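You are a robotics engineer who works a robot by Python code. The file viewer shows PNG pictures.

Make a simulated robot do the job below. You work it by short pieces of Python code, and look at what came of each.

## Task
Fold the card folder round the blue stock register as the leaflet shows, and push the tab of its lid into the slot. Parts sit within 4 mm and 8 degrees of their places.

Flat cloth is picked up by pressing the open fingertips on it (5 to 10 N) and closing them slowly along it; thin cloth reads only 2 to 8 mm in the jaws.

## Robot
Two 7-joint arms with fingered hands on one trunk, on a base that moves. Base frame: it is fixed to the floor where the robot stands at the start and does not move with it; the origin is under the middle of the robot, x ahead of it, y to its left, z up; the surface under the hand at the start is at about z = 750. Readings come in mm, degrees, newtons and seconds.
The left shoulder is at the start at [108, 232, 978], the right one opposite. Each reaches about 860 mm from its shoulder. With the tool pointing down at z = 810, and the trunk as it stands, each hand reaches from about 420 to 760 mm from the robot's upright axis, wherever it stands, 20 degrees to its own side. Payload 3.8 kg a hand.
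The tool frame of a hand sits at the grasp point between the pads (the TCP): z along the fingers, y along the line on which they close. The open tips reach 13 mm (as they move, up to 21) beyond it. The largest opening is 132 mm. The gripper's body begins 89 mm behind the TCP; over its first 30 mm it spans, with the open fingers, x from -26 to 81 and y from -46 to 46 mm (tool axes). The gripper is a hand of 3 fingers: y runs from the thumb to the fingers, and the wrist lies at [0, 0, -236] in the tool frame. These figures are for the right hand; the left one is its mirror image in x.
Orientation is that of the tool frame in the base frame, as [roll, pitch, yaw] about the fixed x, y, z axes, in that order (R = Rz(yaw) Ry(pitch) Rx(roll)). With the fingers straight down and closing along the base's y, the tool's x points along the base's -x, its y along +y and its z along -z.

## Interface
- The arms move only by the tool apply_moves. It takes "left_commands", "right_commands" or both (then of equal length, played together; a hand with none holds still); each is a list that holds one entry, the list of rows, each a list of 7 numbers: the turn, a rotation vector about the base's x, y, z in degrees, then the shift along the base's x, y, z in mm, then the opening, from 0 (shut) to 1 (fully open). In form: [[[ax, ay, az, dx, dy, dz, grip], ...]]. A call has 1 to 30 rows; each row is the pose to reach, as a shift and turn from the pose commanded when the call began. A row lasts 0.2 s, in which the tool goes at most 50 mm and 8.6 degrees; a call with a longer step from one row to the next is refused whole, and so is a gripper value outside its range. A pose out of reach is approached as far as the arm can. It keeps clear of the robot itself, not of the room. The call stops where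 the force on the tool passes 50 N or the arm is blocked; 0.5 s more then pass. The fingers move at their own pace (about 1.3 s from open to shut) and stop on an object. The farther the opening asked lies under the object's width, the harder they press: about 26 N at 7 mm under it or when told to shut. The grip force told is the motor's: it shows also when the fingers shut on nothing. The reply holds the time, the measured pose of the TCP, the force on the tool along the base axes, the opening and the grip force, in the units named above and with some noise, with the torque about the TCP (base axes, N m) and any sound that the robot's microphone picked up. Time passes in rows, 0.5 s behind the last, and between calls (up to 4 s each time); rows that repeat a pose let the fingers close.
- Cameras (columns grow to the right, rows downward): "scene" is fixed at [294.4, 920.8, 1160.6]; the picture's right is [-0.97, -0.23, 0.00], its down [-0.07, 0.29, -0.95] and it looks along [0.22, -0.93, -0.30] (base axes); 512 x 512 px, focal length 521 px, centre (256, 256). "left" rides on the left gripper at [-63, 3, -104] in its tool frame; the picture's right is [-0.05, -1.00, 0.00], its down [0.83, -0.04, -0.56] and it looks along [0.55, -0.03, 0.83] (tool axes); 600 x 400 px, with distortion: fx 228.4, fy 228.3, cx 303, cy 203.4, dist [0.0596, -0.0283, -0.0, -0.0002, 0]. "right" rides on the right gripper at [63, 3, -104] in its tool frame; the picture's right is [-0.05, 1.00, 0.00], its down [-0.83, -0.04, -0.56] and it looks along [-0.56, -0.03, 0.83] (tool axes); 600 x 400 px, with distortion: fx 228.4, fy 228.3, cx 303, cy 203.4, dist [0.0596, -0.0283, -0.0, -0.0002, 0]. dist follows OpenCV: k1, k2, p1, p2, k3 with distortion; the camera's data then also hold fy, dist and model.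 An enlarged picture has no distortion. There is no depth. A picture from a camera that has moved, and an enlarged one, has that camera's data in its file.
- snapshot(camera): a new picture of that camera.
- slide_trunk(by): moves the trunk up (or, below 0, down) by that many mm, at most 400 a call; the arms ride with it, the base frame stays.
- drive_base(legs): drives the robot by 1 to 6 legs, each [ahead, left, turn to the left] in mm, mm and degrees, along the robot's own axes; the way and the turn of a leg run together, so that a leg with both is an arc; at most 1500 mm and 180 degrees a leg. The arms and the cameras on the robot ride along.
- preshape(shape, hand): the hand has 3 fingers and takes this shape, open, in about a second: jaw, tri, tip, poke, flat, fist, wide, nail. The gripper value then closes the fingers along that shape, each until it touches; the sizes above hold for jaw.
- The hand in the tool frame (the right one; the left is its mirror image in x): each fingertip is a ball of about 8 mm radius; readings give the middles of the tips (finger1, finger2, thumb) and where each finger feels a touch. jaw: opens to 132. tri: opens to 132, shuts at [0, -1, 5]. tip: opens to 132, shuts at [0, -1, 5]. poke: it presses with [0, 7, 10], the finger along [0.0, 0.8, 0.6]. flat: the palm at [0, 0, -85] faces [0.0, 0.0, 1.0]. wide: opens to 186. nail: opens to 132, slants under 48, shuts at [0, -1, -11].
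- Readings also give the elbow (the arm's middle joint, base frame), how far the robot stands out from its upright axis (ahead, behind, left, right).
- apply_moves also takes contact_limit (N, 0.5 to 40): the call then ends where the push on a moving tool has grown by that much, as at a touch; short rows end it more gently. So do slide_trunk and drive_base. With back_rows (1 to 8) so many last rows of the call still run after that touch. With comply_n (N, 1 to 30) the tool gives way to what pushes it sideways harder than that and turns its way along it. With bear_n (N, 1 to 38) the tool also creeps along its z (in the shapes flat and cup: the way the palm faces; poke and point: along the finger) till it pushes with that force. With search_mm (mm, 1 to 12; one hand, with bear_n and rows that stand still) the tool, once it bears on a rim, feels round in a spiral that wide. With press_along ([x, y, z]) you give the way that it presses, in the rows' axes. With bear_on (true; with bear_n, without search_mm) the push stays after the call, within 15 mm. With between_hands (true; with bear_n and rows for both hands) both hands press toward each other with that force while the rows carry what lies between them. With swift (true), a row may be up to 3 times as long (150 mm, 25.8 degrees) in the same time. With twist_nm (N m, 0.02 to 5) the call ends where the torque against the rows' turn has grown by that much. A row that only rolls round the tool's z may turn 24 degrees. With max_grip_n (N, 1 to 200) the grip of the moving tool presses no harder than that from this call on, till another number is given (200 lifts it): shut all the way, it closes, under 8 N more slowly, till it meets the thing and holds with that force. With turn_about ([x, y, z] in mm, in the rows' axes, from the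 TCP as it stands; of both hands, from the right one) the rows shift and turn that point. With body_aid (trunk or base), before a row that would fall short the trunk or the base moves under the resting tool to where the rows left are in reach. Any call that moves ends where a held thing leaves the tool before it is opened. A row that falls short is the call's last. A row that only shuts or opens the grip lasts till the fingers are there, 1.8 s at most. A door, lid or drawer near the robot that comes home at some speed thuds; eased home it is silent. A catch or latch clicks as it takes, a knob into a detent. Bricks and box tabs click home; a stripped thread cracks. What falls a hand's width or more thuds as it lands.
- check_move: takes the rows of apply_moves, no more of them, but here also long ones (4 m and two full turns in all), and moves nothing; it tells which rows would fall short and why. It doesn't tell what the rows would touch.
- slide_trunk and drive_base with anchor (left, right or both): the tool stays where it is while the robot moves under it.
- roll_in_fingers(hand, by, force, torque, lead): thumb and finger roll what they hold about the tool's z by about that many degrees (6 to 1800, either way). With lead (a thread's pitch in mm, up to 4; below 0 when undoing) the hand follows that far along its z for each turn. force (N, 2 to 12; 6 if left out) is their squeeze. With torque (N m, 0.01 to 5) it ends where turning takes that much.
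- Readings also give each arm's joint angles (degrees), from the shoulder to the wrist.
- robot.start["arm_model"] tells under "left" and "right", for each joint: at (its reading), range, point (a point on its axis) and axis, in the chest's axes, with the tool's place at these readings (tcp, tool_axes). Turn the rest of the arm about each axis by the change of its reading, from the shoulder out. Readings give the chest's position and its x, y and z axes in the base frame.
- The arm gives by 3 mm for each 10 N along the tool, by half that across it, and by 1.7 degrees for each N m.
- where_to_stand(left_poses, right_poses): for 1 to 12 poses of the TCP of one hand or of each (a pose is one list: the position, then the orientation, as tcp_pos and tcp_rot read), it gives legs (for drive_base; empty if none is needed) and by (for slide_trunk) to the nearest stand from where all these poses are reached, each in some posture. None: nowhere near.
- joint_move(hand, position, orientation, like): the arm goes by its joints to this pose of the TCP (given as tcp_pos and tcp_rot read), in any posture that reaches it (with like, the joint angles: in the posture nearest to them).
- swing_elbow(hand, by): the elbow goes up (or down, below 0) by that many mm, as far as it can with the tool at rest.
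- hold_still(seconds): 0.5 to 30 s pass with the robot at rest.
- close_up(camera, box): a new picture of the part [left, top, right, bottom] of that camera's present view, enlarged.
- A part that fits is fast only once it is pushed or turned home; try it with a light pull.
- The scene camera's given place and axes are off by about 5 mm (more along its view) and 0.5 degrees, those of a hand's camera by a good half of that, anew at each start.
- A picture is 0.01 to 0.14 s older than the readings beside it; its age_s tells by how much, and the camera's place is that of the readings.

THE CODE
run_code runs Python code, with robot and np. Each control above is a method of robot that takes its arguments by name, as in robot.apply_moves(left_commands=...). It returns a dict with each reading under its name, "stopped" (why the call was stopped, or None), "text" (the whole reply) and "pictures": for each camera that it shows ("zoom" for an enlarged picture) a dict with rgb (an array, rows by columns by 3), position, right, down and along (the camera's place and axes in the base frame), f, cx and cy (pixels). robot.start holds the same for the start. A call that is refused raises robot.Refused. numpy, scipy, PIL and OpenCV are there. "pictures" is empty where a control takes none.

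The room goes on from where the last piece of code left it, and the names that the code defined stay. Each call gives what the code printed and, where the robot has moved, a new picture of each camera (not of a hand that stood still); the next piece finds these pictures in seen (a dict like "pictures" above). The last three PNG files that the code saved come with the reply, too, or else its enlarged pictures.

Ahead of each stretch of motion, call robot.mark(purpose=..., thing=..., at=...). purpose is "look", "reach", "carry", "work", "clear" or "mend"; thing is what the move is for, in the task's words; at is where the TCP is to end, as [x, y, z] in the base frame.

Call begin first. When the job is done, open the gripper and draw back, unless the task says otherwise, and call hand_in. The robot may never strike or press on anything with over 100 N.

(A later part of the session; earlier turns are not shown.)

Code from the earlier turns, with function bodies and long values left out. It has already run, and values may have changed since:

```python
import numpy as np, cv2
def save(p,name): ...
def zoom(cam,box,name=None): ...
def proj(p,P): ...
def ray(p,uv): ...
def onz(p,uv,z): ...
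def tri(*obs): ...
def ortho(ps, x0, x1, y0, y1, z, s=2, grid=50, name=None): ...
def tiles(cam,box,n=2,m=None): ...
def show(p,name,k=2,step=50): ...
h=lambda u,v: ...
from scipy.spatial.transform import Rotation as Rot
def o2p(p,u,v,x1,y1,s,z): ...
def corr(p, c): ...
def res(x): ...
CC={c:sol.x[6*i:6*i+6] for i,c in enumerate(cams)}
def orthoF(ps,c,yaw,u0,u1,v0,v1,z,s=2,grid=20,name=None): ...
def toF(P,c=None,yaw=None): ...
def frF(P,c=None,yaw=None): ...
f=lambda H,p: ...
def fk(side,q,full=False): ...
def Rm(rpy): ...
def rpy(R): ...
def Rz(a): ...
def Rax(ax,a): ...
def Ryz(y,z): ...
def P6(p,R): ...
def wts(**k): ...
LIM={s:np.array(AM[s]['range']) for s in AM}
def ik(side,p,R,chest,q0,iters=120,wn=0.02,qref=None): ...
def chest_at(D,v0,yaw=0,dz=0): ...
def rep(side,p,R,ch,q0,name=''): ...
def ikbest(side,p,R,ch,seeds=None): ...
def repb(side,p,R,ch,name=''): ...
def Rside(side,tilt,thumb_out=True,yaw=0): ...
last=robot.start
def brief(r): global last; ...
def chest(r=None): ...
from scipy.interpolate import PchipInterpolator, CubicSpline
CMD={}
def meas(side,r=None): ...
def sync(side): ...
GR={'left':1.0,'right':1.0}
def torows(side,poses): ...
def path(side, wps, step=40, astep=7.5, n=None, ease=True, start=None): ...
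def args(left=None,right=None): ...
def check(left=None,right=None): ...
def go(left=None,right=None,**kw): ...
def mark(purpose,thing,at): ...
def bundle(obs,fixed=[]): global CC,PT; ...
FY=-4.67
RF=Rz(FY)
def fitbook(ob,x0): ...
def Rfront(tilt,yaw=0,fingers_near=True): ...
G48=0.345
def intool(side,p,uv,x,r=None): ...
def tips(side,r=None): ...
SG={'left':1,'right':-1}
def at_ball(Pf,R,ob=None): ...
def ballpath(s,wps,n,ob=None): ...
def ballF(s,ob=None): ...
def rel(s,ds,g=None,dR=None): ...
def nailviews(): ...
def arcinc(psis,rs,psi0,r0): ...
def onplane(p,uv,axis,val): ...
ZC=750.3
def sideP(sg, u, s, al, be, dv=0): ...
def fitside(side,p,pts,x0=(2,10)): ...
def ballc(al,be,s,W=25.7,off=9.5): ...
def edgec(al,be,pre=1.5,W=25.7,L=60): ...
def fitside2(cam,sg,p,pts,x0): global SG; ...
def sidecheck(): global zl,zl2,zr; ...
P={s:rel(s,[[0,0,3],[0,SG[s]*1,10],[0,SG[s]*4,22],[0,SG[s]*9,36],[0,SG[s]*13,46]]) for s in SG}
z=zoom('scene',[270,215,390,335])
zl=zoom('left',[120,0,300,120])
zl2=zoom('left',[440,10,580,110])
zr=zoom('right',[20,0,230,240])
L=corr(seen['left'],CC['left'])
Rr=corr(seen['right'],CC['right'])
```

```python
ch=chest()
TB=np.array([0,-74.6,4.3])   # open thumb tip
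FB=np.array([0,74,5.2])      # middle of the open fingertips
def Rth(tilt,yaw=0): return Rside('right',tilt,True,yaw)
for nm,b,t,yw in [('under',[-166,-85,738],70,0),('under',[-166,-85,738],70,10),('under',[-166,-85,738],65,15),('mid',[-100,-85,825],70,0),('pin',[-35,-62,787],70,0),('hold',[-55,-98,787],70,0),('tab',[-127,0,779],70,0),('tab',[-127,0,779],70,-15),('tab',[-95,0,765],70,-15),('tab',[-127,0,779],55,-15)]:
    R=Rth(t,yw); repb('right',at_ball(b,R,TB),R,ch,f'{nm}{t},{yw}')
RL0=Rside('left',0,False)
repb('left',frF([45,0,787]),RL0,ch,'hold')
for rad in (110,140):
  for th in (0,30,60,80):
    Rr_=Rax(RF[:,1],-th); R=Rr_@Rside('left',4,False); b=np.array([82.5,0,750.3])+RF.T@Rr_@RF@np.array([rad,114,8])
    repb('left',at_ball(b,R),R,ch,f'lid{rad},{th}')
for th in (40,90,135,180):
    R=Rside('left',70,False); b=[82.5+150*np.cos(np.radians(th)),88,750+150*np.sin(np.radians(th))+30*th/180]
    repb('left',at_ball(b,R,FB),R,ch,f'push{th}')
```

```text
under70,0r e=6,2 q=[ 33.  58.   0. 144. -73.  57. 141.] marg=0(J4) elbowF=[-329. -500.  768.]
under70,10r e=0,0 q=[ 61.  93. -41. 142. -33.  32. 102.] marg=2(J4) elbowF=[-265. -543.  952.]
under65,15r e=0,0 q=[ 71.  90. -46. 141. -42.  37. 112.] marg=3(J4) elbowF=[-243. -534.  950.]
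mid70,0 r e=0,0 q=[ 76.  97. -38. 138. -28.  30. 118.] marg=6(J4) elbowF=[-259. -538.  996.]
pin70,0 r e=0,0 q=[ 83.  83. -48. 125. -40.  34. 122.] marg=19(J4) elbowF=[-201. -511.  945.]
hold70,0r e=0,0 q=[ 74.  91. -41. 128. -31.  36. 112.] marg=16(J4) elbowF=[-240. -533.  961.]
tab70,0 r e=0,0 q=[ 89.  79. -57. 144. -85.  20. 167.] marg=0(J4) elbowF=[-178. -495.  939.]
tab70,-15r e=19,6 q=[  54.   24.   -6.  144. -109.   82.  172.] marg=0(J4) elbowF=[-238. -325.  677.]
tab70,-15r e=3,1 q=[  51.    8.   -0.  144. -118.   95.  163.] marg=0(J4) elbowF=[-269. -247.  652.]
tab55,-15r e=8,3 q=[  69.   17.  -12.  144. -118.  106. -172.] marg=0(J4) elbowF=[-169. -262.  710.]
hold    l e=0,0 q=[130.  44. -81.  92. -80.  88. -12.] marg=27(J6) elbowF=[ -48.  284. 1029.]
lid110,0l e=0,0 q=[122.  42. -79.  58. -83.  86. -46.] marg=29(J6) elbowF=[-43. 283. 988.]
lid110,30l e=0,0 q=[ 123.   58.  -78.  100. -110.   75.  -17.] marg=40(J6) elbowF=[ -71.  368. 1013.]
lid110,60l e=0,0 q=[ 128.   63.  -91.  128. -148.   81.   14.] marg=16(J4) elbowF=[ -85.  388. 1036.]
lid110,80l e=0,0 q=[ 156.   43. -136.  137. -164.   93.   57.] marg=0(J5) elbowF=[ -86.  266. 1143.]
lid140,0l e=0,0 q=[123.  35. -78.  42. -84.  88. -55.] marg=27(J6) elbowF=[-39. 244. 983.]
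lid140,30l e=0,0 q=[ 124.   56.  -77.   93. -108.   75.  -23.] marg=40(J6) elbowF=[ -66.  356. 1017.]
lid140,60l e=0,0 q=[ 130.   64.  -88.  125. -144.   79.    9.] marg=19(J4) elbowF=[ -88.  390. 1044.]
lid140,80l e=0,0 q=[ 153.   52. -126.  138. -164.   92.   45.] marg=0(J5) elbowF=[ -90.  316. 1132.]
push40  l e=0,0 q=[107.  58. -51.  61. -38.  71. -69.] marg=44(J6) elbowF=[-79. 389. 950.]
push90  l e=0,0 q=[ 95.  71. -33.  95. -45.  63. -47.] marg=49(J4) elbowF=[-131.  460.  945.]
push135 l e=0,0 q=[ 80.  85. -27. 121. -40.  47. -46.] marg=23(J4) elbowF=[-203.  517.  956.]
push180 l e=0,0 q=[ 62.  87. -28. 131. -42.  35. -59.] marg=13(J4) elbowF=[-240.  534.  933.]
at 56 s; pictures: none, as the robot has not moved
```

```python
poses=[]
for nm,b,t,yw in [('under',[-166,-85,738],70,0),('mid',[-100,-85,825],70,0),('tab',[-127,0,779],70,-10),('tab2',[-95,0,765],70,-10)]:
    R=Rth(t,yw); poses.append((nm,'right',at_ball(b,R,TB),R,[70,90,-45,125,-40,40,120]))
for th in (0,70):
    Rr_=Rax(RF[:,1],-th); R=Rr_@Rside('left',4,False); b=np.array([82.5,0,750.3])+RF.T@Rr_@RF@np.array([100,114,8]); poses.append((f'lid{th}','left',at_ball(b,R),R,[122,42,-79,80,-100,86,-30]))
for th in (35,180):
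    R=Rside('left',70,False); b=[82.5+140*np.cos(np.radians(th)),88,750+140*np.sin(np.radians(th))+30*th/180]; poses.append((f'push{th}','left',at_ball(b,R,FB),R,[80,80,-40,100,-40,50,-50]))
for D,v0,yw in [(510,0,0),(520,-30,0),(500,0,-8),(520,0,-8),(520,30,-12),(535,0,-10),(520,0,-15)]:
    ch=chest_at(D,v0,yw); out=[]
    for nm,s,p,R,q0 in poses:
        q,e,a,el=ik(s,p,R,ch,q0); m=np.minimum(q-LIM[s][:,0],LIM[s][:,1]-q); out.append(f'{nm}:e{e:.0f} J4={q[3]:.0f} m{m.min():.0f}')
    print((D,v0,yw),' | '.join(out))
```

```text
(510, 0, 0) under:e0 J4=142 m2 | mid:e0 J4=132 m12 | tab:e0 J4=144 m0 | tab2:e0 J4=138 m6 | lid0:e0 J4=44 m27 | lid70:e0 J4=128 m0 | push35:e0 J4=42 m35 | push180:e0 J4=122 m22
(520, -30, 0) under:e0 J4=142 m2 | mid:e0 J4=131 m13 | tab:e0 J4=142 m2 | tab2:e0 J4=133 m2 | lid0:e0 J4=42 m27 | lid70:e0 J4=128 m0 | push35:e0 J4=32 m29 | push180:e0 J4=118 m26
(500, 0, -8) under:e0 J4=139 m5 | mid:e0 J4=127 m17 | tab:e0 J4=138 m2 | tab2:e0 J4=132 m1 | lid0:e0 J4=66 m29 | lid70:e0 J4=137 m0 | push35:e0 J4=62 m42 | push180:e0 J4=129 m15
(520, 0, -8) under:e0 J4=135 m9 | mid:e0 J4=123 m21 | tab:e0 J4=134 m0 | tab2:e0 J4=129 m0 | lid0:e0 J4=57 m28 | lid70:e0 J4=133 m0 | push35:e0 J4=53 m38 | push180:e0 J4=125 m19
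(520, 30, -12) under:e0 J4=130 m14 | mid:e0 J4=118 m26 | tab:e0 J4=133 m11 | tab2:e0 J4=126 m18 | lid0:e0 J4=62 m29 | lid70:e0 J4=134 m1 | push35:e0 J4=61 m44 | push180:e0 J4=129 m15
(535, 0, -10) under:e0 J4=130 m14 | mid:e0 J4=118 m26 | tab:e0 J4=131 m13 | tab2:e0 J4=124 m15 | lid0:e0 J4=54 m28 | lid70:e0 J4=132 m0 | push35:e0 J4=49 m36 | push180:e0 J4=123 m21
(520, 0, -15) under:e0 J4=129 m15 | mid:e0 J4=117 m27 | tab:e0 J4=129 m9 | tab2:e0 J4=122 m14 | lid0:e0 J4=69 m29 | lid70:e0 J4=139 m0 | push35:e0 J4=63 m42 | push180:e0 J4=130 m14
at 56 s; pictures: none, as the robot has not moved
```

```python
x,y,hd=last['robot x, y, heading']; base0=np.array([x,y,0]); base1=frF([-530,0,0]); hd1=FY-10
def pre(p,R): Q=Rz(hd-hd1); return base0+Q@(np.asarray(p)-base1),Q@R
sync('left'); sync('right')
pl,Rl=pre(frF([45,0,858]),Rside('left',0,False))
Rt=Rth(70); pr,Rr_=pre(at_ball([-166,-165,850],Rt,TB),Rt)
print(toF(pl),toF(pr))
p0,R0=CMD['right']; N=24; PR=[]
fp=PchipInterpolator([0,0.2,0.55,1],np.array([p0,p0+RF@[-8,-22,45],(p0+pr)/2+RF@[0,-25,30],pr]))
w=np.ones(N); w[0]=w[-1]=0.5; ts=np.cumsum(w)/w.sum()
for t in ts:
    tilt=18+52*t**1.5; R=Rz((hd-hd1)*t)@Rside('right',tilt,False)@Rz(180*t)
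    PR.append((fp(t),R,G48+(1-G48)*min(1,max(0,(t-0.35)/0.5))))
print(np.degrees(Rot.from_matrix(PR[-1][1]@Rr_.T).magnitude()),max(np.degrees(Rot.from_matrix(b[1]@a[1].T).magnitude()) for a,b in zip(PR,PR[1:])))
def lowest(P):
    out=[]
    for p,R,g in P:
        yy=9+66*g; pts=np.array([[12,yy,5],[-12,yy,5],[0,-yy,5],[75,0,-104]])
        out.append(round(float((p+pts@R.T)[:,2].min()-10)))
    return out
print(lowest(PR))
p0,R0=CMD['left']; PL=path('left',[(p0+RF@[5,8,28],R0,G48),(pl,Rl,G48+0.0)],n=8)
PL=[(p,R,G48) for p,R,g in PL]
c=check(left=PL,right=PR)
```

```text
[ 94.12342847  92.84768476 858.        ] [-91.30704149 -82.46987419 921.57175613]
6.9801446430309186e-15 8.361606303386145
[806, 817, 827, 835, 842, 848, 853, 859, 863, 868, 873, 879, 885, 882, 879, 874, 869, 862, 856, 849, 845, 842, 840, 839]
CHECK every row is in reach
left fingertips at the last pose, as now bent (base frame): [[506.0, -52.0, 870.0], [482.0, -54.0, 870.0], [499.0, -115.0, 871.0]]
right fingertips at the last pose, as now bent (base frame): [[285.0, -243.0, 955.0], [309.0, -242.0, 955.0], [298.0, -265.0, 896.0]]
at 56 s; pictures: scene
```

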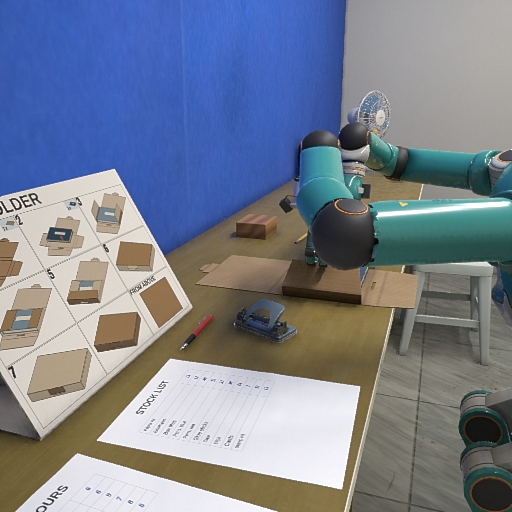

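```python
mark('reach','front flap of the card folder',PR[-1][0])
r=go(left=PL,right=PR)
x,y,hd=r['robot x, y, heading']; dth=hd1-hd; d=Rz(-hd-dth/2)@(base1-[x,y,0]); print(d,dth)
mark('reach','front flap of the card folder',at_ball([-166,-165,850],Rt,TB))
r=robot.drive_base(legs=[[float(d[0]),float(d[1]),float(dth)]]); brief(r); print(toF(r['robot x, y, heading']))
mark('reach','side flaps of the card folder',frF([45,0,787]))
r=robot.preshape(shape='wide',hand='left'); brief(r); GR['left']=1.0; sync('left'); sync('right'); print(tips('left'),tips('right'))
z=zoom('scene',[270,215,420,335]); show(z,'c.png',step=1000)
```

```text
t 61.3 stopped: None
  l F [ 93.1  92.6 858.6] rot [-179.9, 0.0, -175.8] f [0.4, -0.2, 0.2] tq [0.02, -0.03, 0.03] op 43.6 g 0.1 q [126, 53, -67, 86, -82, 102, -17] tips [[-11.9, 30.7, -10.8], [11.7, 31.3, -10.8], [0.1, -32.4, -11.8]]
  r F [-90.2 -80.8 922.4] rot [109.9, -0.1, -175.2] f [-0.8, -0.1, -0.1] tq [0.01, -0.01, -0.01] op 131.2 g 0.0 q [86, 96, -44, 128, -20, 46, 109] tips [[12.1, 74.0, 6.1], [-11.4, 73.6, 6.6], [0.0, -75.4, 3.8]]
  > left joints allow a turn about the tool's z of: [150.0, -190.0]
  > right joints allow a turn about the tool's z of: [70.0, -330.0]
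[-56.10551104  -6.5370016    0.        ] -9.17
t 62.6 stopped: None
  l F [ 45.1  -1.  859.4] rot [-180.0, 0.0, 174.9] f [-0.1, 0.3, -0.4] tq [-0.01, -0.02, 0.0] op 43.6 g 0.1 q [126, 53, -67, 86, -82, 102, -17] tips [[-11.9, 30.7, -10.8], [11.7, 31.3, -10.8], [0.1, -32.4, -11.8]]
  r F [-165.2 -142.4  921.4] rot [109.9, 0.1, 175.4] f [-0.1, 0.4, 0.7] tq [-0.02, 0.0, -0.01] op 131.2 g 0.1 q [86, 96, -44, 128, -20, 46, 109] tips [[12.1, 74.0, 6.1], [-11.4, 73.6, 6.6], [0.0, -75.4, 3.8]]
[-5.3008466e+02 -3.9678995e-01 -1.5100000e+01]
t 63.5 stopped: None
  l F [ 45.2  -1.  859.1] rot [-180.0, 0.0, 174.9] f [0.0, 0.3, -0.2] tq [-0.03, 0.02, 0.04] op 182.3 g 0.0 q [126, 53, -67, 86, -82, 102, -17] tips [[-11.6, 99.2, -10.8], [12.2, 99.3, -11.0], [-0.5, -100.2, -14.6]]
  r F [-165.2 -142.4  921.3] rot [109.9, 0.0, 175.4] f [0.4, -0.4, 0.2] tq [0.0, -0.05, 0.03] op 131.2 g 0.1 q [86, 96, -44, 128, -20, 46, 109] tips [[12.1, 74.0, 6.1], [-11.4, 73.6, 6.6], [0.0, -75.4, 3.8]]
[[  57.5   98.1  869.9]
 [  33.7   98.4  870.1]
 [  44.9 -101.2  873.7]] [[-177.4 -111.5  988.8]
 [-153.9 -111.1  988.3]
 [-165.2 -164.5  849.1]]
at 64 s; pictures: scene, right, left, c.png
```

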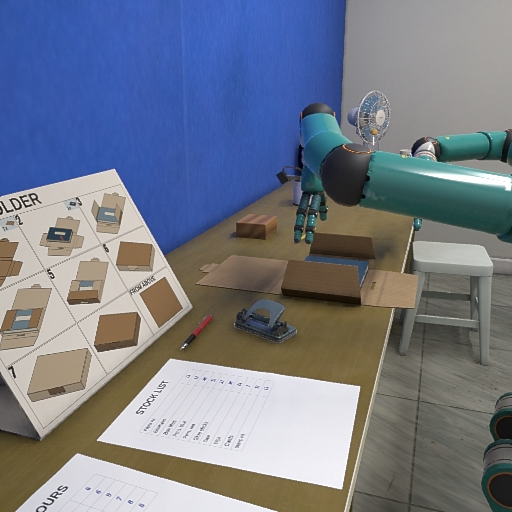

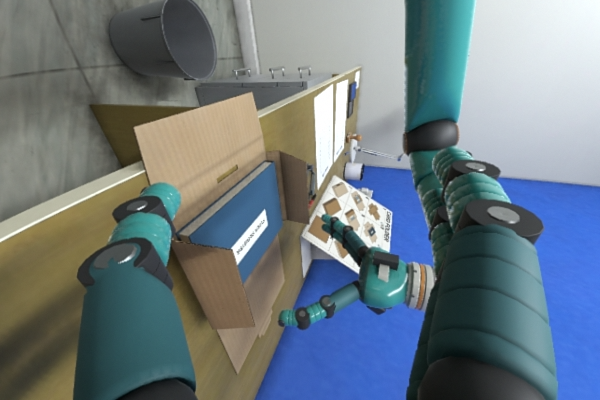

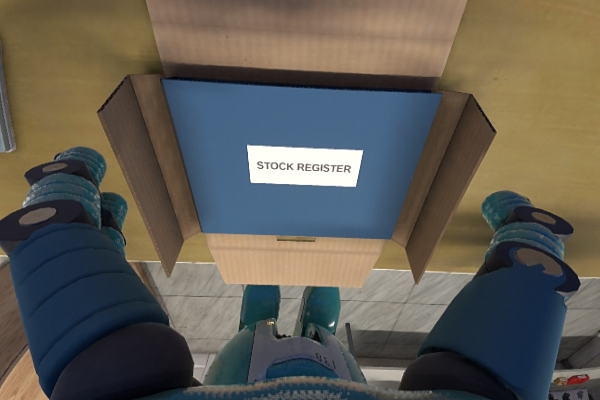

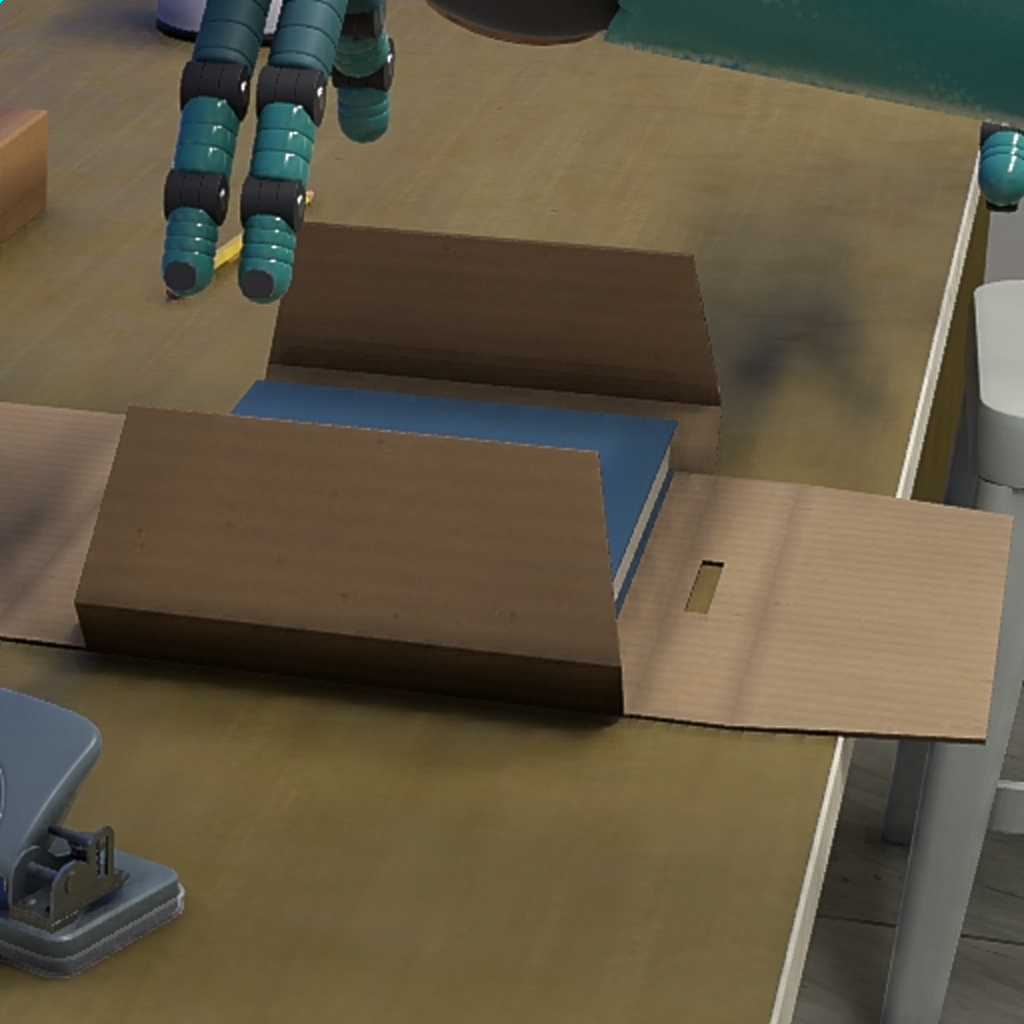

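```python
S7=dict(seen); L=corr(seen['left'],CC['left']); Rr=corr(seen['right'],CC['right']); zs=corr(z,CC['scene'])
print('L near',onplane(L,(169,277),0,-68.7),'R near',onplane(L,(416,282),0,-68.7))
for nm,a,b in [('L near',(169,277),(598,451)),('L far',(97,112),(128,406)),('R near',(416,282),(693,254)),('L wall far',(128,75),(76,604))]:
    X,e=tri((L,a),(zs,h(*b))); print(nm,toF(X).round(1),e)
X,e=tri((L,(496,131)),(Rr,(255,326))); print('R far',toF(X).round(1),e)
print('front flap',[toF(onz(Rr,uv,750.3)).round(1) for uv in [(134,126),(251,92)]],[toF(onz(L,uv,750.3)).round(1) for uv in [(223,284),(364,287)]])
print('table edge',[toF(onz(Rr,uv,749)).round(1) for uv in [(50,200),(130,168)]],toF(onz(L,(400,270),749)).round(1))
print('book',[toF(onz(L,uv,770)).round(1) for uv in [(162,80),(441,94),(391,240),(201,233)]])
print('slot',[toF(onz(L,uv,750.3)).round(1) for uv in [(276.5,241),(315,242)]],'lid edges',[toF(onz(L,uv,750.3)).round(1) for uv in [(146,2),(467,2)]])
```

```text
L near [-68.7 111.5 827.6] R near [ -68.7 -109.   825.1]
L near [-67.1 109.8 829.9] [0.9, 0.9]
L far [ 69.5 110.5 830.3] [0.3, 0.3]
R near [ -67.8 -108.4  828.6] [2.3, 2.3]
L wall far [ 80.7 125.6 772. ] [0.1, 0.1]
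R far [  69.4 -109.5  828.8] [0.9, 0.9]
front flap [array([-180.7,  -95.6,  750.3]), array([-179.4,   99.3,  750.3])] [array([-180.7,  103.2,  750.3]), array([-178.4,  -99.6,  750.3])]
table edge [array([-152. , -171.8,  749. ]), array([-149.6, -114.4,  749. ])] [-140.9 -141.9  749. ]
book [array([ 78.8, 103.7, 770. ]), array([  79.3, -102.7,  770. ]), array([ -68.6, -104.3,  770. ]), array([-68. , 105.4, 770. ])]
slot [array([-94.9,  25.9, 750.3]), array([-94.4, -22.1, 750.3])] lid edges [array([123.9, 111.2, 750.3]), array([ 134.3, -109.3,  750.3])]
at 64 s; pictures: none, as the robot has not moved
```

```python
def wide_tips(op):  # fingers' middle and thumb in the tool frame
    return np.array([0,op/2+7.5,5.2-0.33*(op-132)]),np.array([0,-(op/2+7.8),4.3-0.36*(op-132)])
def span_pose(f,t,u):
    # f,t: (v,z) of fingers and thumb -> left TCP pose and grip
    f=np.array(f,float); t=np.array(t,float); d=np.linalg.norm(f-t); op=min(185,d-15.3); a,b=wide_tips(op)
    tilt=np.degrees(np.arctan2(t[1]-f[1],f[0]-t[0])-np.arctan2(a[2]-b[2],a[1]-b[1]))
    R=Rside('left',tilt,False); return (frF([u,f[0],f[1]])-R@a,R,op/186)
def far(f,tilt): return (f[0]-200*np.cos(np.radians(tilt)),f[1]+200*np.sin(np.radians(tilt)))
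seq=[((116,864),4),((130,848),8),((132,828),11),((126,815),13),((112,813),14),((97,811),15),((84,805),16),((74,796),16.5),((68,788),16.5)]
PL=[span_pose(f,far(f,t),52) for f,t in seq]
PL+=[span_pose((67,786),t,52) for t in [(-129,826),(-127,814),(-114,812)]]
PL+=[span_pose(f,t,52) for f,t in [((68,786),(-101,809)),((69,786),(-90,803)),((71,785.5),(-82,795)),((73,785),(-77,788)),((74,784),(-76,784))]]
PL+=[PL[-1]]
for p,R,g in PL: print(toF(p).round(0),rpy(R).round(0),round(g*186))
Rt=Rth(70)
PR=ballpath('right',[([-166,-135,770],Rt,1.0),([-166,-118,737],Rt,1.0)],8,TB)
c=check(left=PL,right=PR)
```

```text
[ 52.  16. 858.] [-177.    0.  175.] 185
[ 52.  29. 849.] [-173.    0.  175.] 185
[ 52.  32. 834.] [-170.    0.  175.] 185
[ 52.  26. 824.] [-168.    0.  175.] 185
[ 52.  12. 824.] [-167.    0.  175.] 185
[ 52.  -3. 824.] [-166.    0.  175.] 185
[ 52. -16. 820.] [-165.    0.  175.] 185
[ 52. -25. 811.] [-164.    0.  175.] 185
[ 52. -31. 803.] [-164.    0.  175.] 185
[ 52. -33. 793.] [-169.    0.  175.] 185
[ 52. -31. 788.] [-172.    0.  175.] 181
[ 52. -24. 792.] [-172.    0.  175.] 168
[ 52. -17. 794.] [-173.    0.  175.] 155
[ 52. -10. 795.] [-174.    0.  175.] 145
[ 52.  -5. 793.] [-177.    0.  175.] 138
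[ 52.  -2. 790.] [-179.    0.  175.] 135
[ 52.  -1. 788.] [180.   0. 175.] 135
[ 52.  -1. 788.] [180.   0. 175.] 135
CHECK every row is in reach
left fingertips at the last pose, as now bent (base frame): [[466.0, -78.0, 799.0], [442.0, -75.0, 799.0], [438.0, -276.0, 802.0]]
right fingertips at the last pose, as now bent (base frame): [[211.0, -221.0, 876.0], [235.0, -223.0, 876.0], [219.0, -275.0, 737.0]]
at 64 s; pictures: scene
```

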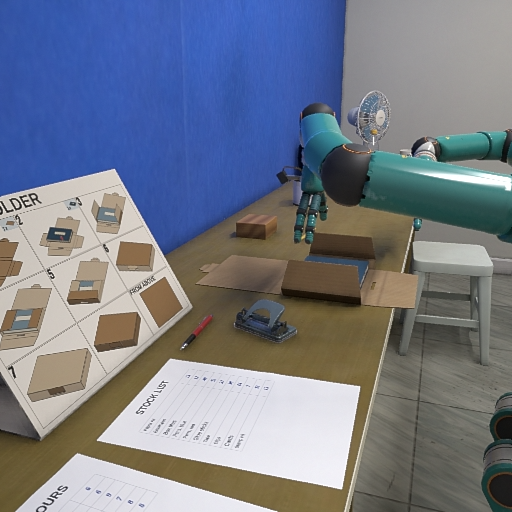

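```python
mark('work','side flaps of the card folder',PL[-1][0])
r=go(left=PL,right=PR); print(tips('left'),tips('right'))
z=zoom('scene',[270,215,420,335]); show(z,'c.png',step=1000)
```

```text
t 67.6 stopped: None
  l F [ 51.3  -2.4 789.1] rot [179.8, -0.2, 175.1] f [0.5, -0.1, 1.4] tq [-0.01, 0.01, -0.02] op 146.5 g 11.4 q [119, 52, -69, 88, -87, 96, -18] tips [[-11.3, 77.9, 3.0], [12.2, 76.6, 2.8], [0.9, -75.5, 2.5]]
  r F [-166.9  -96.   809.3] rot [109.9, 0.0, 175.4] f [-0.8, 0.9, -0.5] tq [0.01, -0.02, -0.01] op 131.2 g 0.0 q [80, 83, -56, 130, -36, 34, 106] tips [[12.1, 74.0, 6.1], [-11.4, 73.6, 6.6], [0.0, -75.4, 3.8]]
  > left_touch: [[-12.1, 77.2, 9.8], [10.3, 77.5, 9.3], [0.8, -75.9, 9.8]]
  > left joints allow a turn about the tool's z of: [150.0, -190.0]
  > right joints allow a turn about the tool's z of: [140.0, -310.0]
[[ 62.9  75.5 786.3]
 [ 39.4  74.3 786.6]
 [ 50.1 -77.9 786.3]] [[-179.   -65.1  876.8]
 [-155.5  -64.8  876.3]
 [-166.9 -118.1  737.1]]
at 68 s; pictures: scene, right, left, c.png
```

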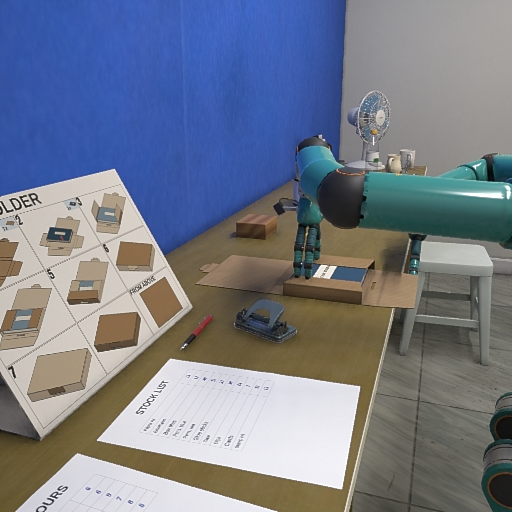

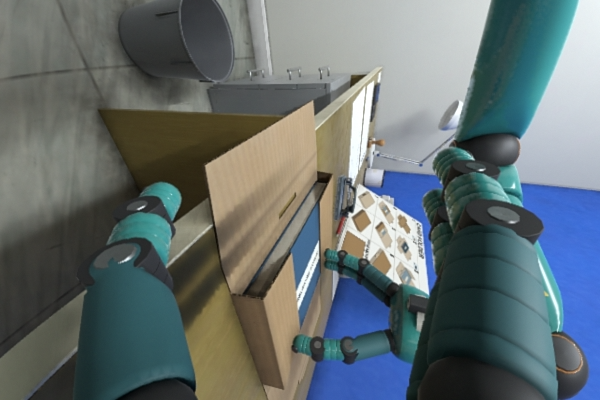

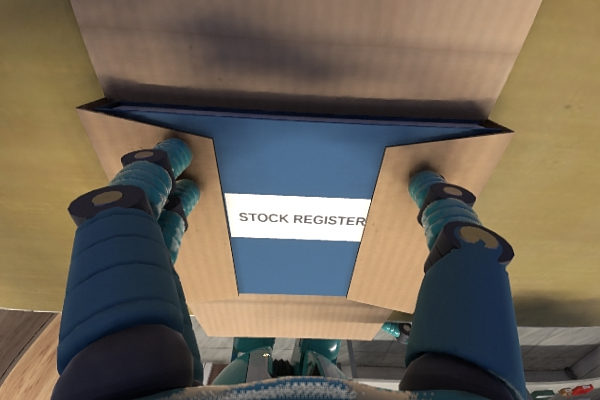

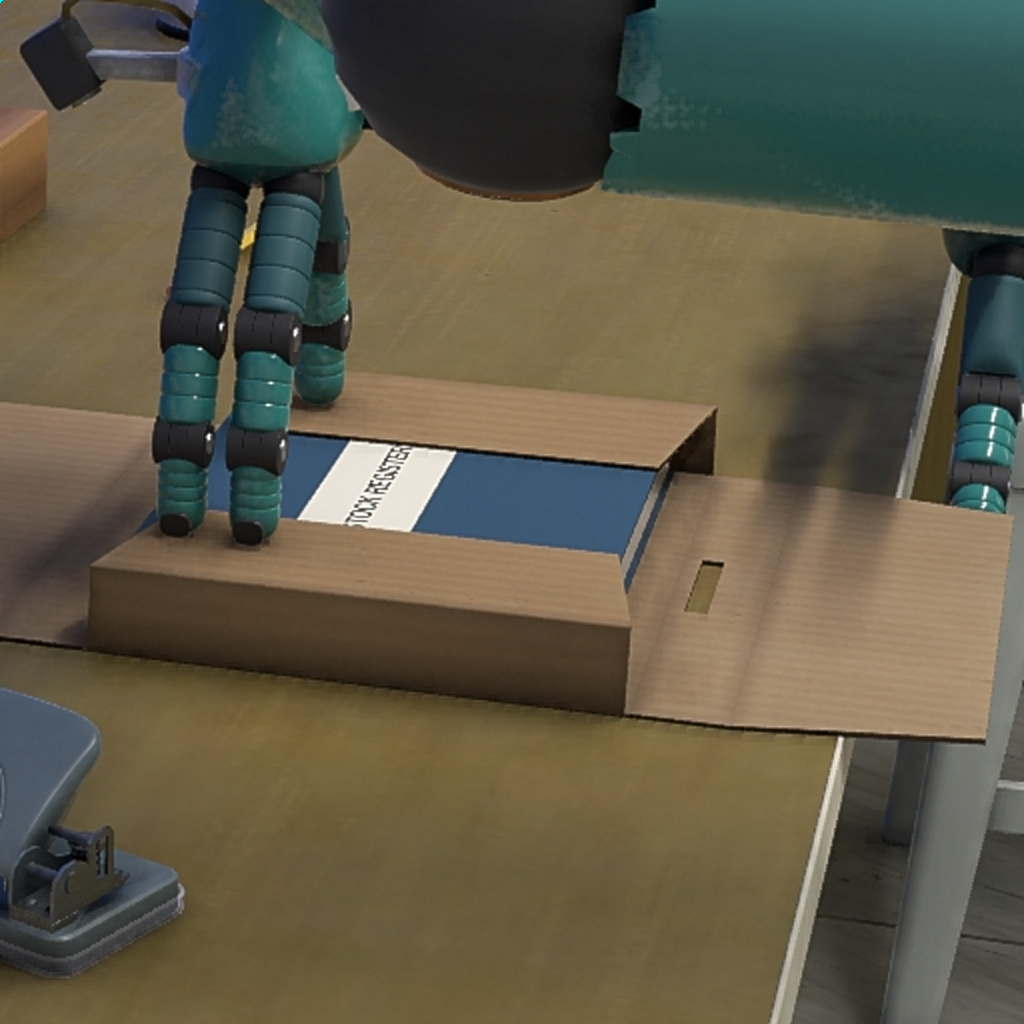

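```python
L=corr(seen['left'],CC['left']); Rr=corr(seen['right'],CC['right']); zs=corr(z,CC['scene'])
print('tips',[toF(onz(L,uv,777.5)).round(1) for uv in [(212,138),(239,293),(385,147),(347,297)]])
print('wall tops',[toF(onz(L,uv,777.5)).round(1) for uv in [(77,108),(514,132)]],'lid edges',[toF(onz(L,uv,750.3)).round(1) for uv in [(105,97),(488,118),(68,0),(543,0)]])
print('label',[toF(onz(L,uv,770)).round(1) for uv in [(225,193),(230,237)]])
X,e=tri((Rr,(205,165)),(zs,h(1012,517))); print('front right corner',toF(X).round(1),e)
X,e=tri((Rr,(313,101)),(zs,h(986,738))); print('front left corner',toF(X).round(1),e)
zl=zoom('left',[50,70,290,230]); zl2=zoom('left',[330,80,570,240]); show(zl,'a.png'); show(zl2,'b.png')
```

```text
tips [array([ 71.5,  45.8, 777.5]), array([-57.1,  45.5, 777.5]), array([ 71.3, -43.4, 777.5]), array([-58.5, -43.8, 777.5])]
wall tops [array([ 82.2, 105.6, 777.5]), array([  81.4, -104.8,  777.5])] lid edges [array([ 82.1, 111.4, 750.3]), array([  81.7, -109.9,  750.3]), array([124.7, 112.2, 750.3]), array([ 136.2, -110.5,  750.3])]
label [array([ 34.2,  46.7, 770. ]), array([ -2.9,  48.2, 770. ])]
front right corner [-180.5  -98.4  751.7] [0.6, 0.6]
front left corner [-179.9   95.9  751.9] [0.1, 0.1]
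at 68 s; pictures: a.png, b.png
```

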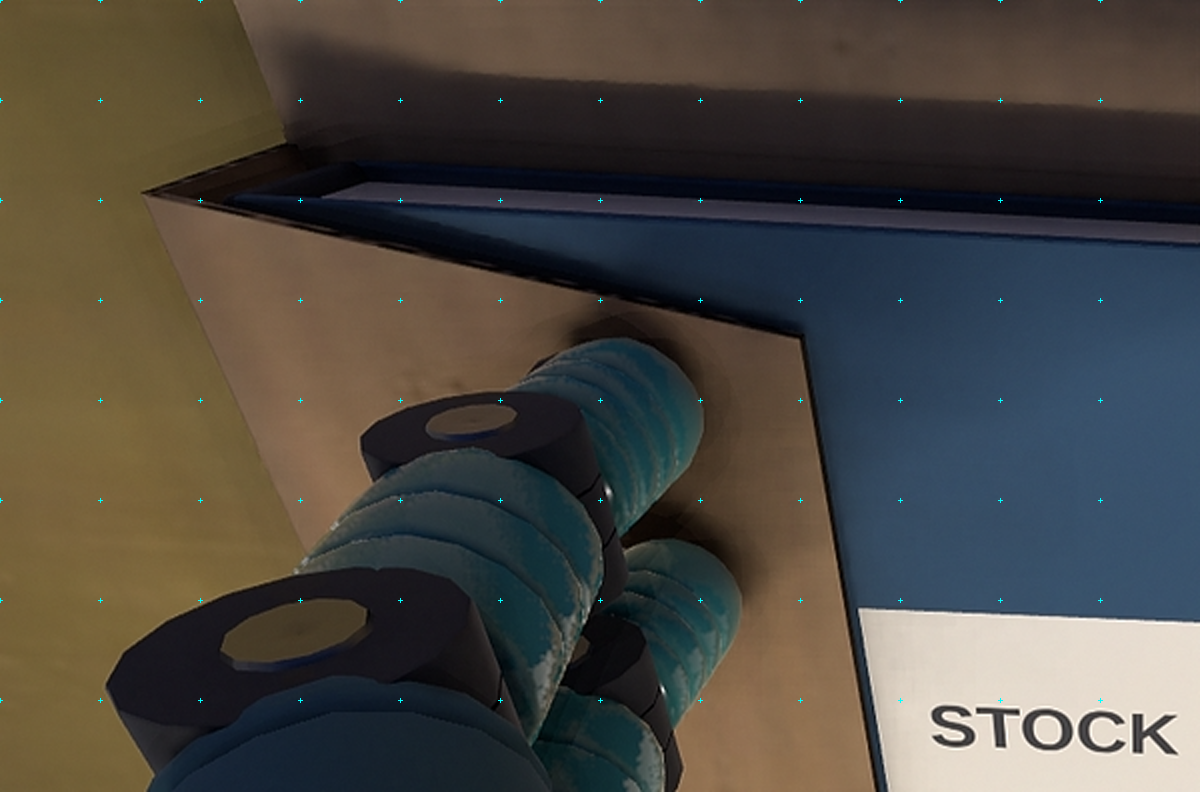

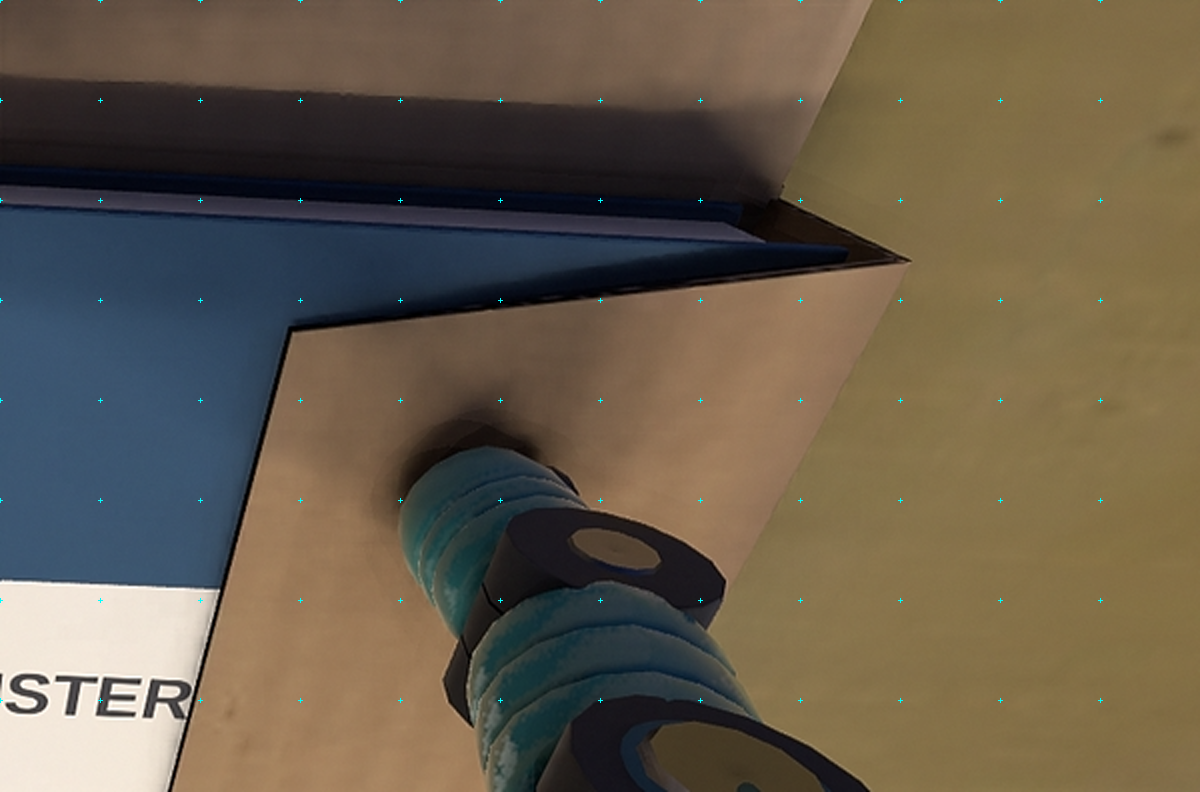

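```python
PL=[(CMD['left'][0]+RF@np.array([0,0.5*f,-4.5*f]),CMD['left'][1],(135+15*f)/186) for f in (0.33,0.66,1.0)]
W_=28.2
def frontc(al,be,s):
    c=ballc(al,be,s,W_); th=al+be
    return [-82.3-c[0],ZC+c[1]-(6.0 if th<60 else 6.0*max(0,(100-th)/40))]
wp=[(4,3,55.5),(10,8,55),(18,14,54),(27,20,53),(37,27,52),(47,34,51),(58,41,50),(69,47,48),(79,54,47),(87,62,46),(90,71,46),(91,80,46),(91,86,46),(91,89,46)]
B=[[-166,-102,736],[-166,-88,735.5]]+[[frontc(*w)[0],-84,frontc(*w)[1]] for w in wp]
print(np.array(B).round(1))
PR=[(at_ball(b,Rt,TB),Rt,1.0) for b in B]
c=check(left=PL,right=PR)
if 'every row' in c['text']:
    mark('work','front flap of the card folder',PR[-1][0])
    r=go(left=PL,right=PR); print(tips('left'),tips('right'))
    z=zoom('scene',[270,215,420,335]); show(z,'c.png',step=1000)
```

```text
[[-166.  -102.   736. ]
 [-166.   -88.   735.5]
 [-166.7  -84.   743.6]
 [-165.3  -84.   757.2]
 [-159.9  -84.   773.6]
 [-150.5  -84.   789.4]
 [-136.2  -84.   804.4]
 [-118.9  -84.   817. ]
 [ -98.8  -84.   824.9]
 [ -79.9  -84.   823.9]
 [ -62.6  -84.   818.8]
 [ -49.2  -84.   810.3]
 [ -41.9  -84.   802.5]
 [ -37.9  -84.   795.1]
 [ -36.4  -84.   790.4]
 [ -35.8  -84.   788. ]]
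CHECK every row is in reach
left fingertips at the last pose, as now bent (base frame): [[463.0, -111.0, 775.0], [439.0, -110.0, 775.0], [440.0, -241.0, 776.0]]
right fingertips at the last pose, as now bent (base frame): [[343.0, -198.0, 927.0], [367.0, -200.0, 927.0], [351.0, -252.0, 788.0]]
t 71.7 stopped: None
  l F [ 52.9  -1.7 784.9] rot [179.9, -0.2, 175.1] f [-0.5, 0.5, 2.3] tq [-0.08, 0.0, 0.03] op 148.8 g 0.7 q [119, 52, -69, 88, -88, 96, -18] tips [[-11.7, 82.4, 0.9], [12.1, 82.5, 0.4], [-0.4, -82.3, 0.5]]
  r F [-35.7 -64.5 861.8] rot [109.8, 0.0, 175.2] f [-0.8, 0.8, 2.8] tq [0.04, 0.08, 0.01] op 132.2 g 0.0 q [98, 66, -59, 103, -37, 46, 114] tips [[12.1, 74.0, 6.1], [-11.4, 73.6, 6.6], [-0.2, -74.0, 5.7]]
  > left_touch: [[-11.9, 81.7, 8.5], [10.7, 81.8, 7.7], [-0.1, -83.7, 6.4]]
  > right_touch: [-, -, [2.6, -81.9, 11.1]]
  > left joints allow a turn about the tool's z of: [150.0, -190.0]
  > right joints allow a turn about the tool's z of: [120.0, -310.0]
[[ 64.9  80.6 784.1]
 [ 41.1  80.8 784.7]
 [ 52.9 -84.  784.3]] [[-47.8 -33.6 929.4]
 [-24.3 -33.3 928.8]
 [-35.6 -84.2 790.2]]
at 72 s; pictures: scene, right, left, c.png
```

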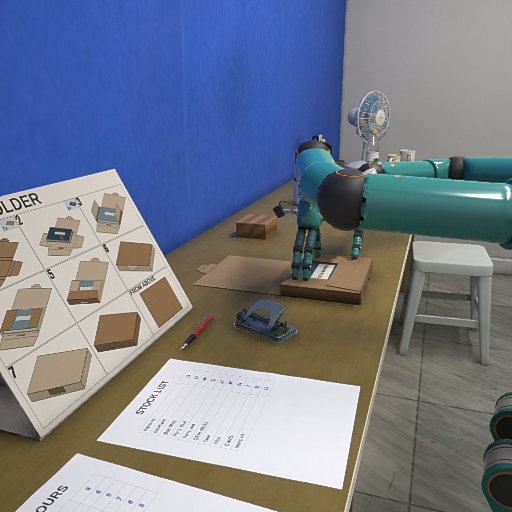

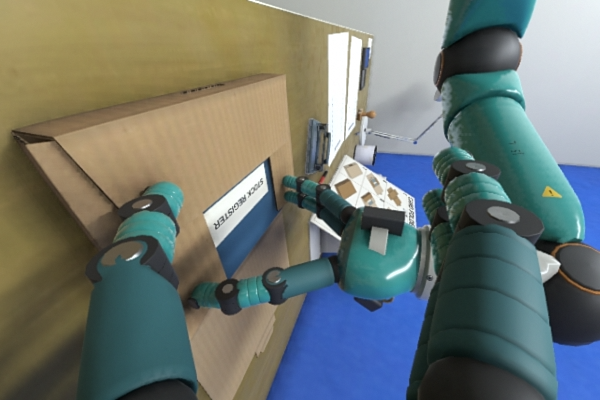

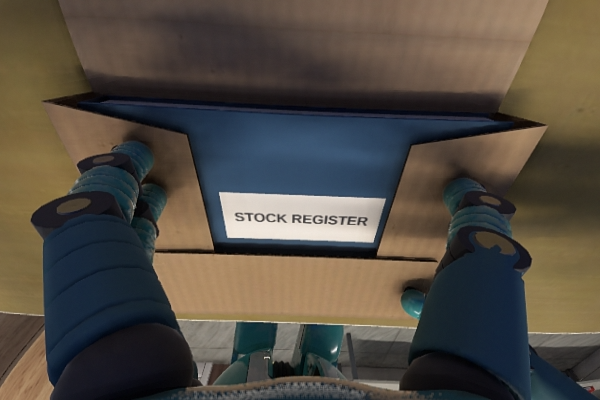

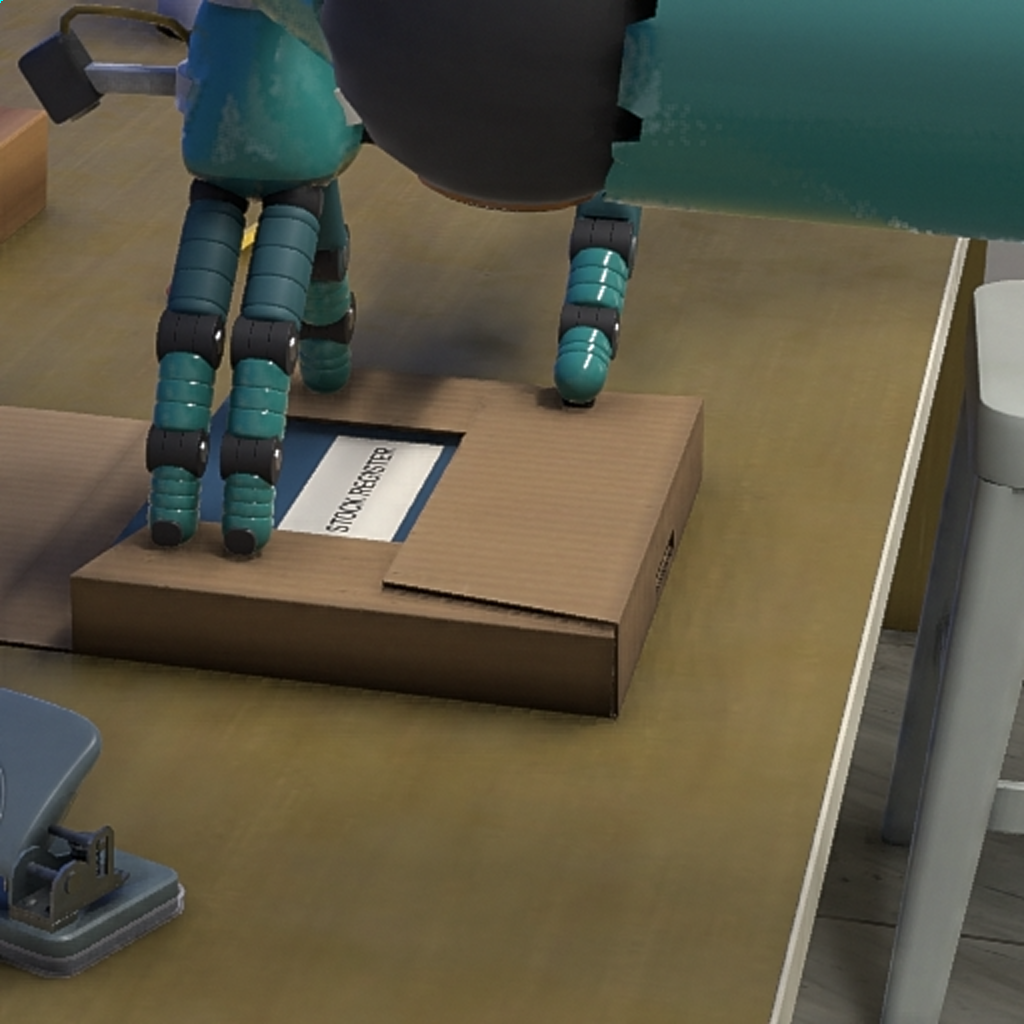

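```python
L=corr(seen['left'],CC['left']); Rr=corr(seen['right'],CC['right']); zs=corr(z,CC['scene'])
zl=zoom('left',[20,60,260,220]); zl2=zoom('left',[340,80,580,240]); show(zl,'a.png'); show(zl2,'b.png')
print('tips',[toF(onz(L,uv,777)).round(1) for uv in [(187.5,134),(214,252),(412,145),(378,257)]])
print('front flap tip',[toF(onz(L,uv,780)).round(1) for uv in [(160,252),(436,262)]])
print('lid edges',[toF(onz(L,uv,750.3)).round(1) for uv in [(93,92),(499,112),(55,0),(549,0)]])
print('label',[toF(onz(L,uv,770)).round(1) for uv in [(219,192),(227,238),(385,199),(375,243)]])
zs2=zoom('scene',[185,235,305,315]); show(zs2,'c.png')
```

```text
tips [array([ 73.7,  55.1, 777. ]), array([ -6.2,  55.8, 777. ]), array([ 73.9, -54. , 777. ]), array([ -5.2, -55.9, 777. ])]
front flap tip [array([ -4.4,  88.8, 780. ]), array([ -4.3, -93.7, 780. ])]
lid edges [array([ 84.4, 112.6, 750.3]), array([  85.6, -109.1,  750.3]), array([123.3, 114.3, 750.3]), array([ 134.6, -108. ,  750.3])]
label [array([ 37.4,  48.1, 770. ]), array([4.00e-01, 4.83e+01, 7.70e+02]), array([ 37.6, -52.1, 770. ]), array([  1.1, -54.3, 770. ])]
at 72 s; pictures: a.png, b.png, c.png
```

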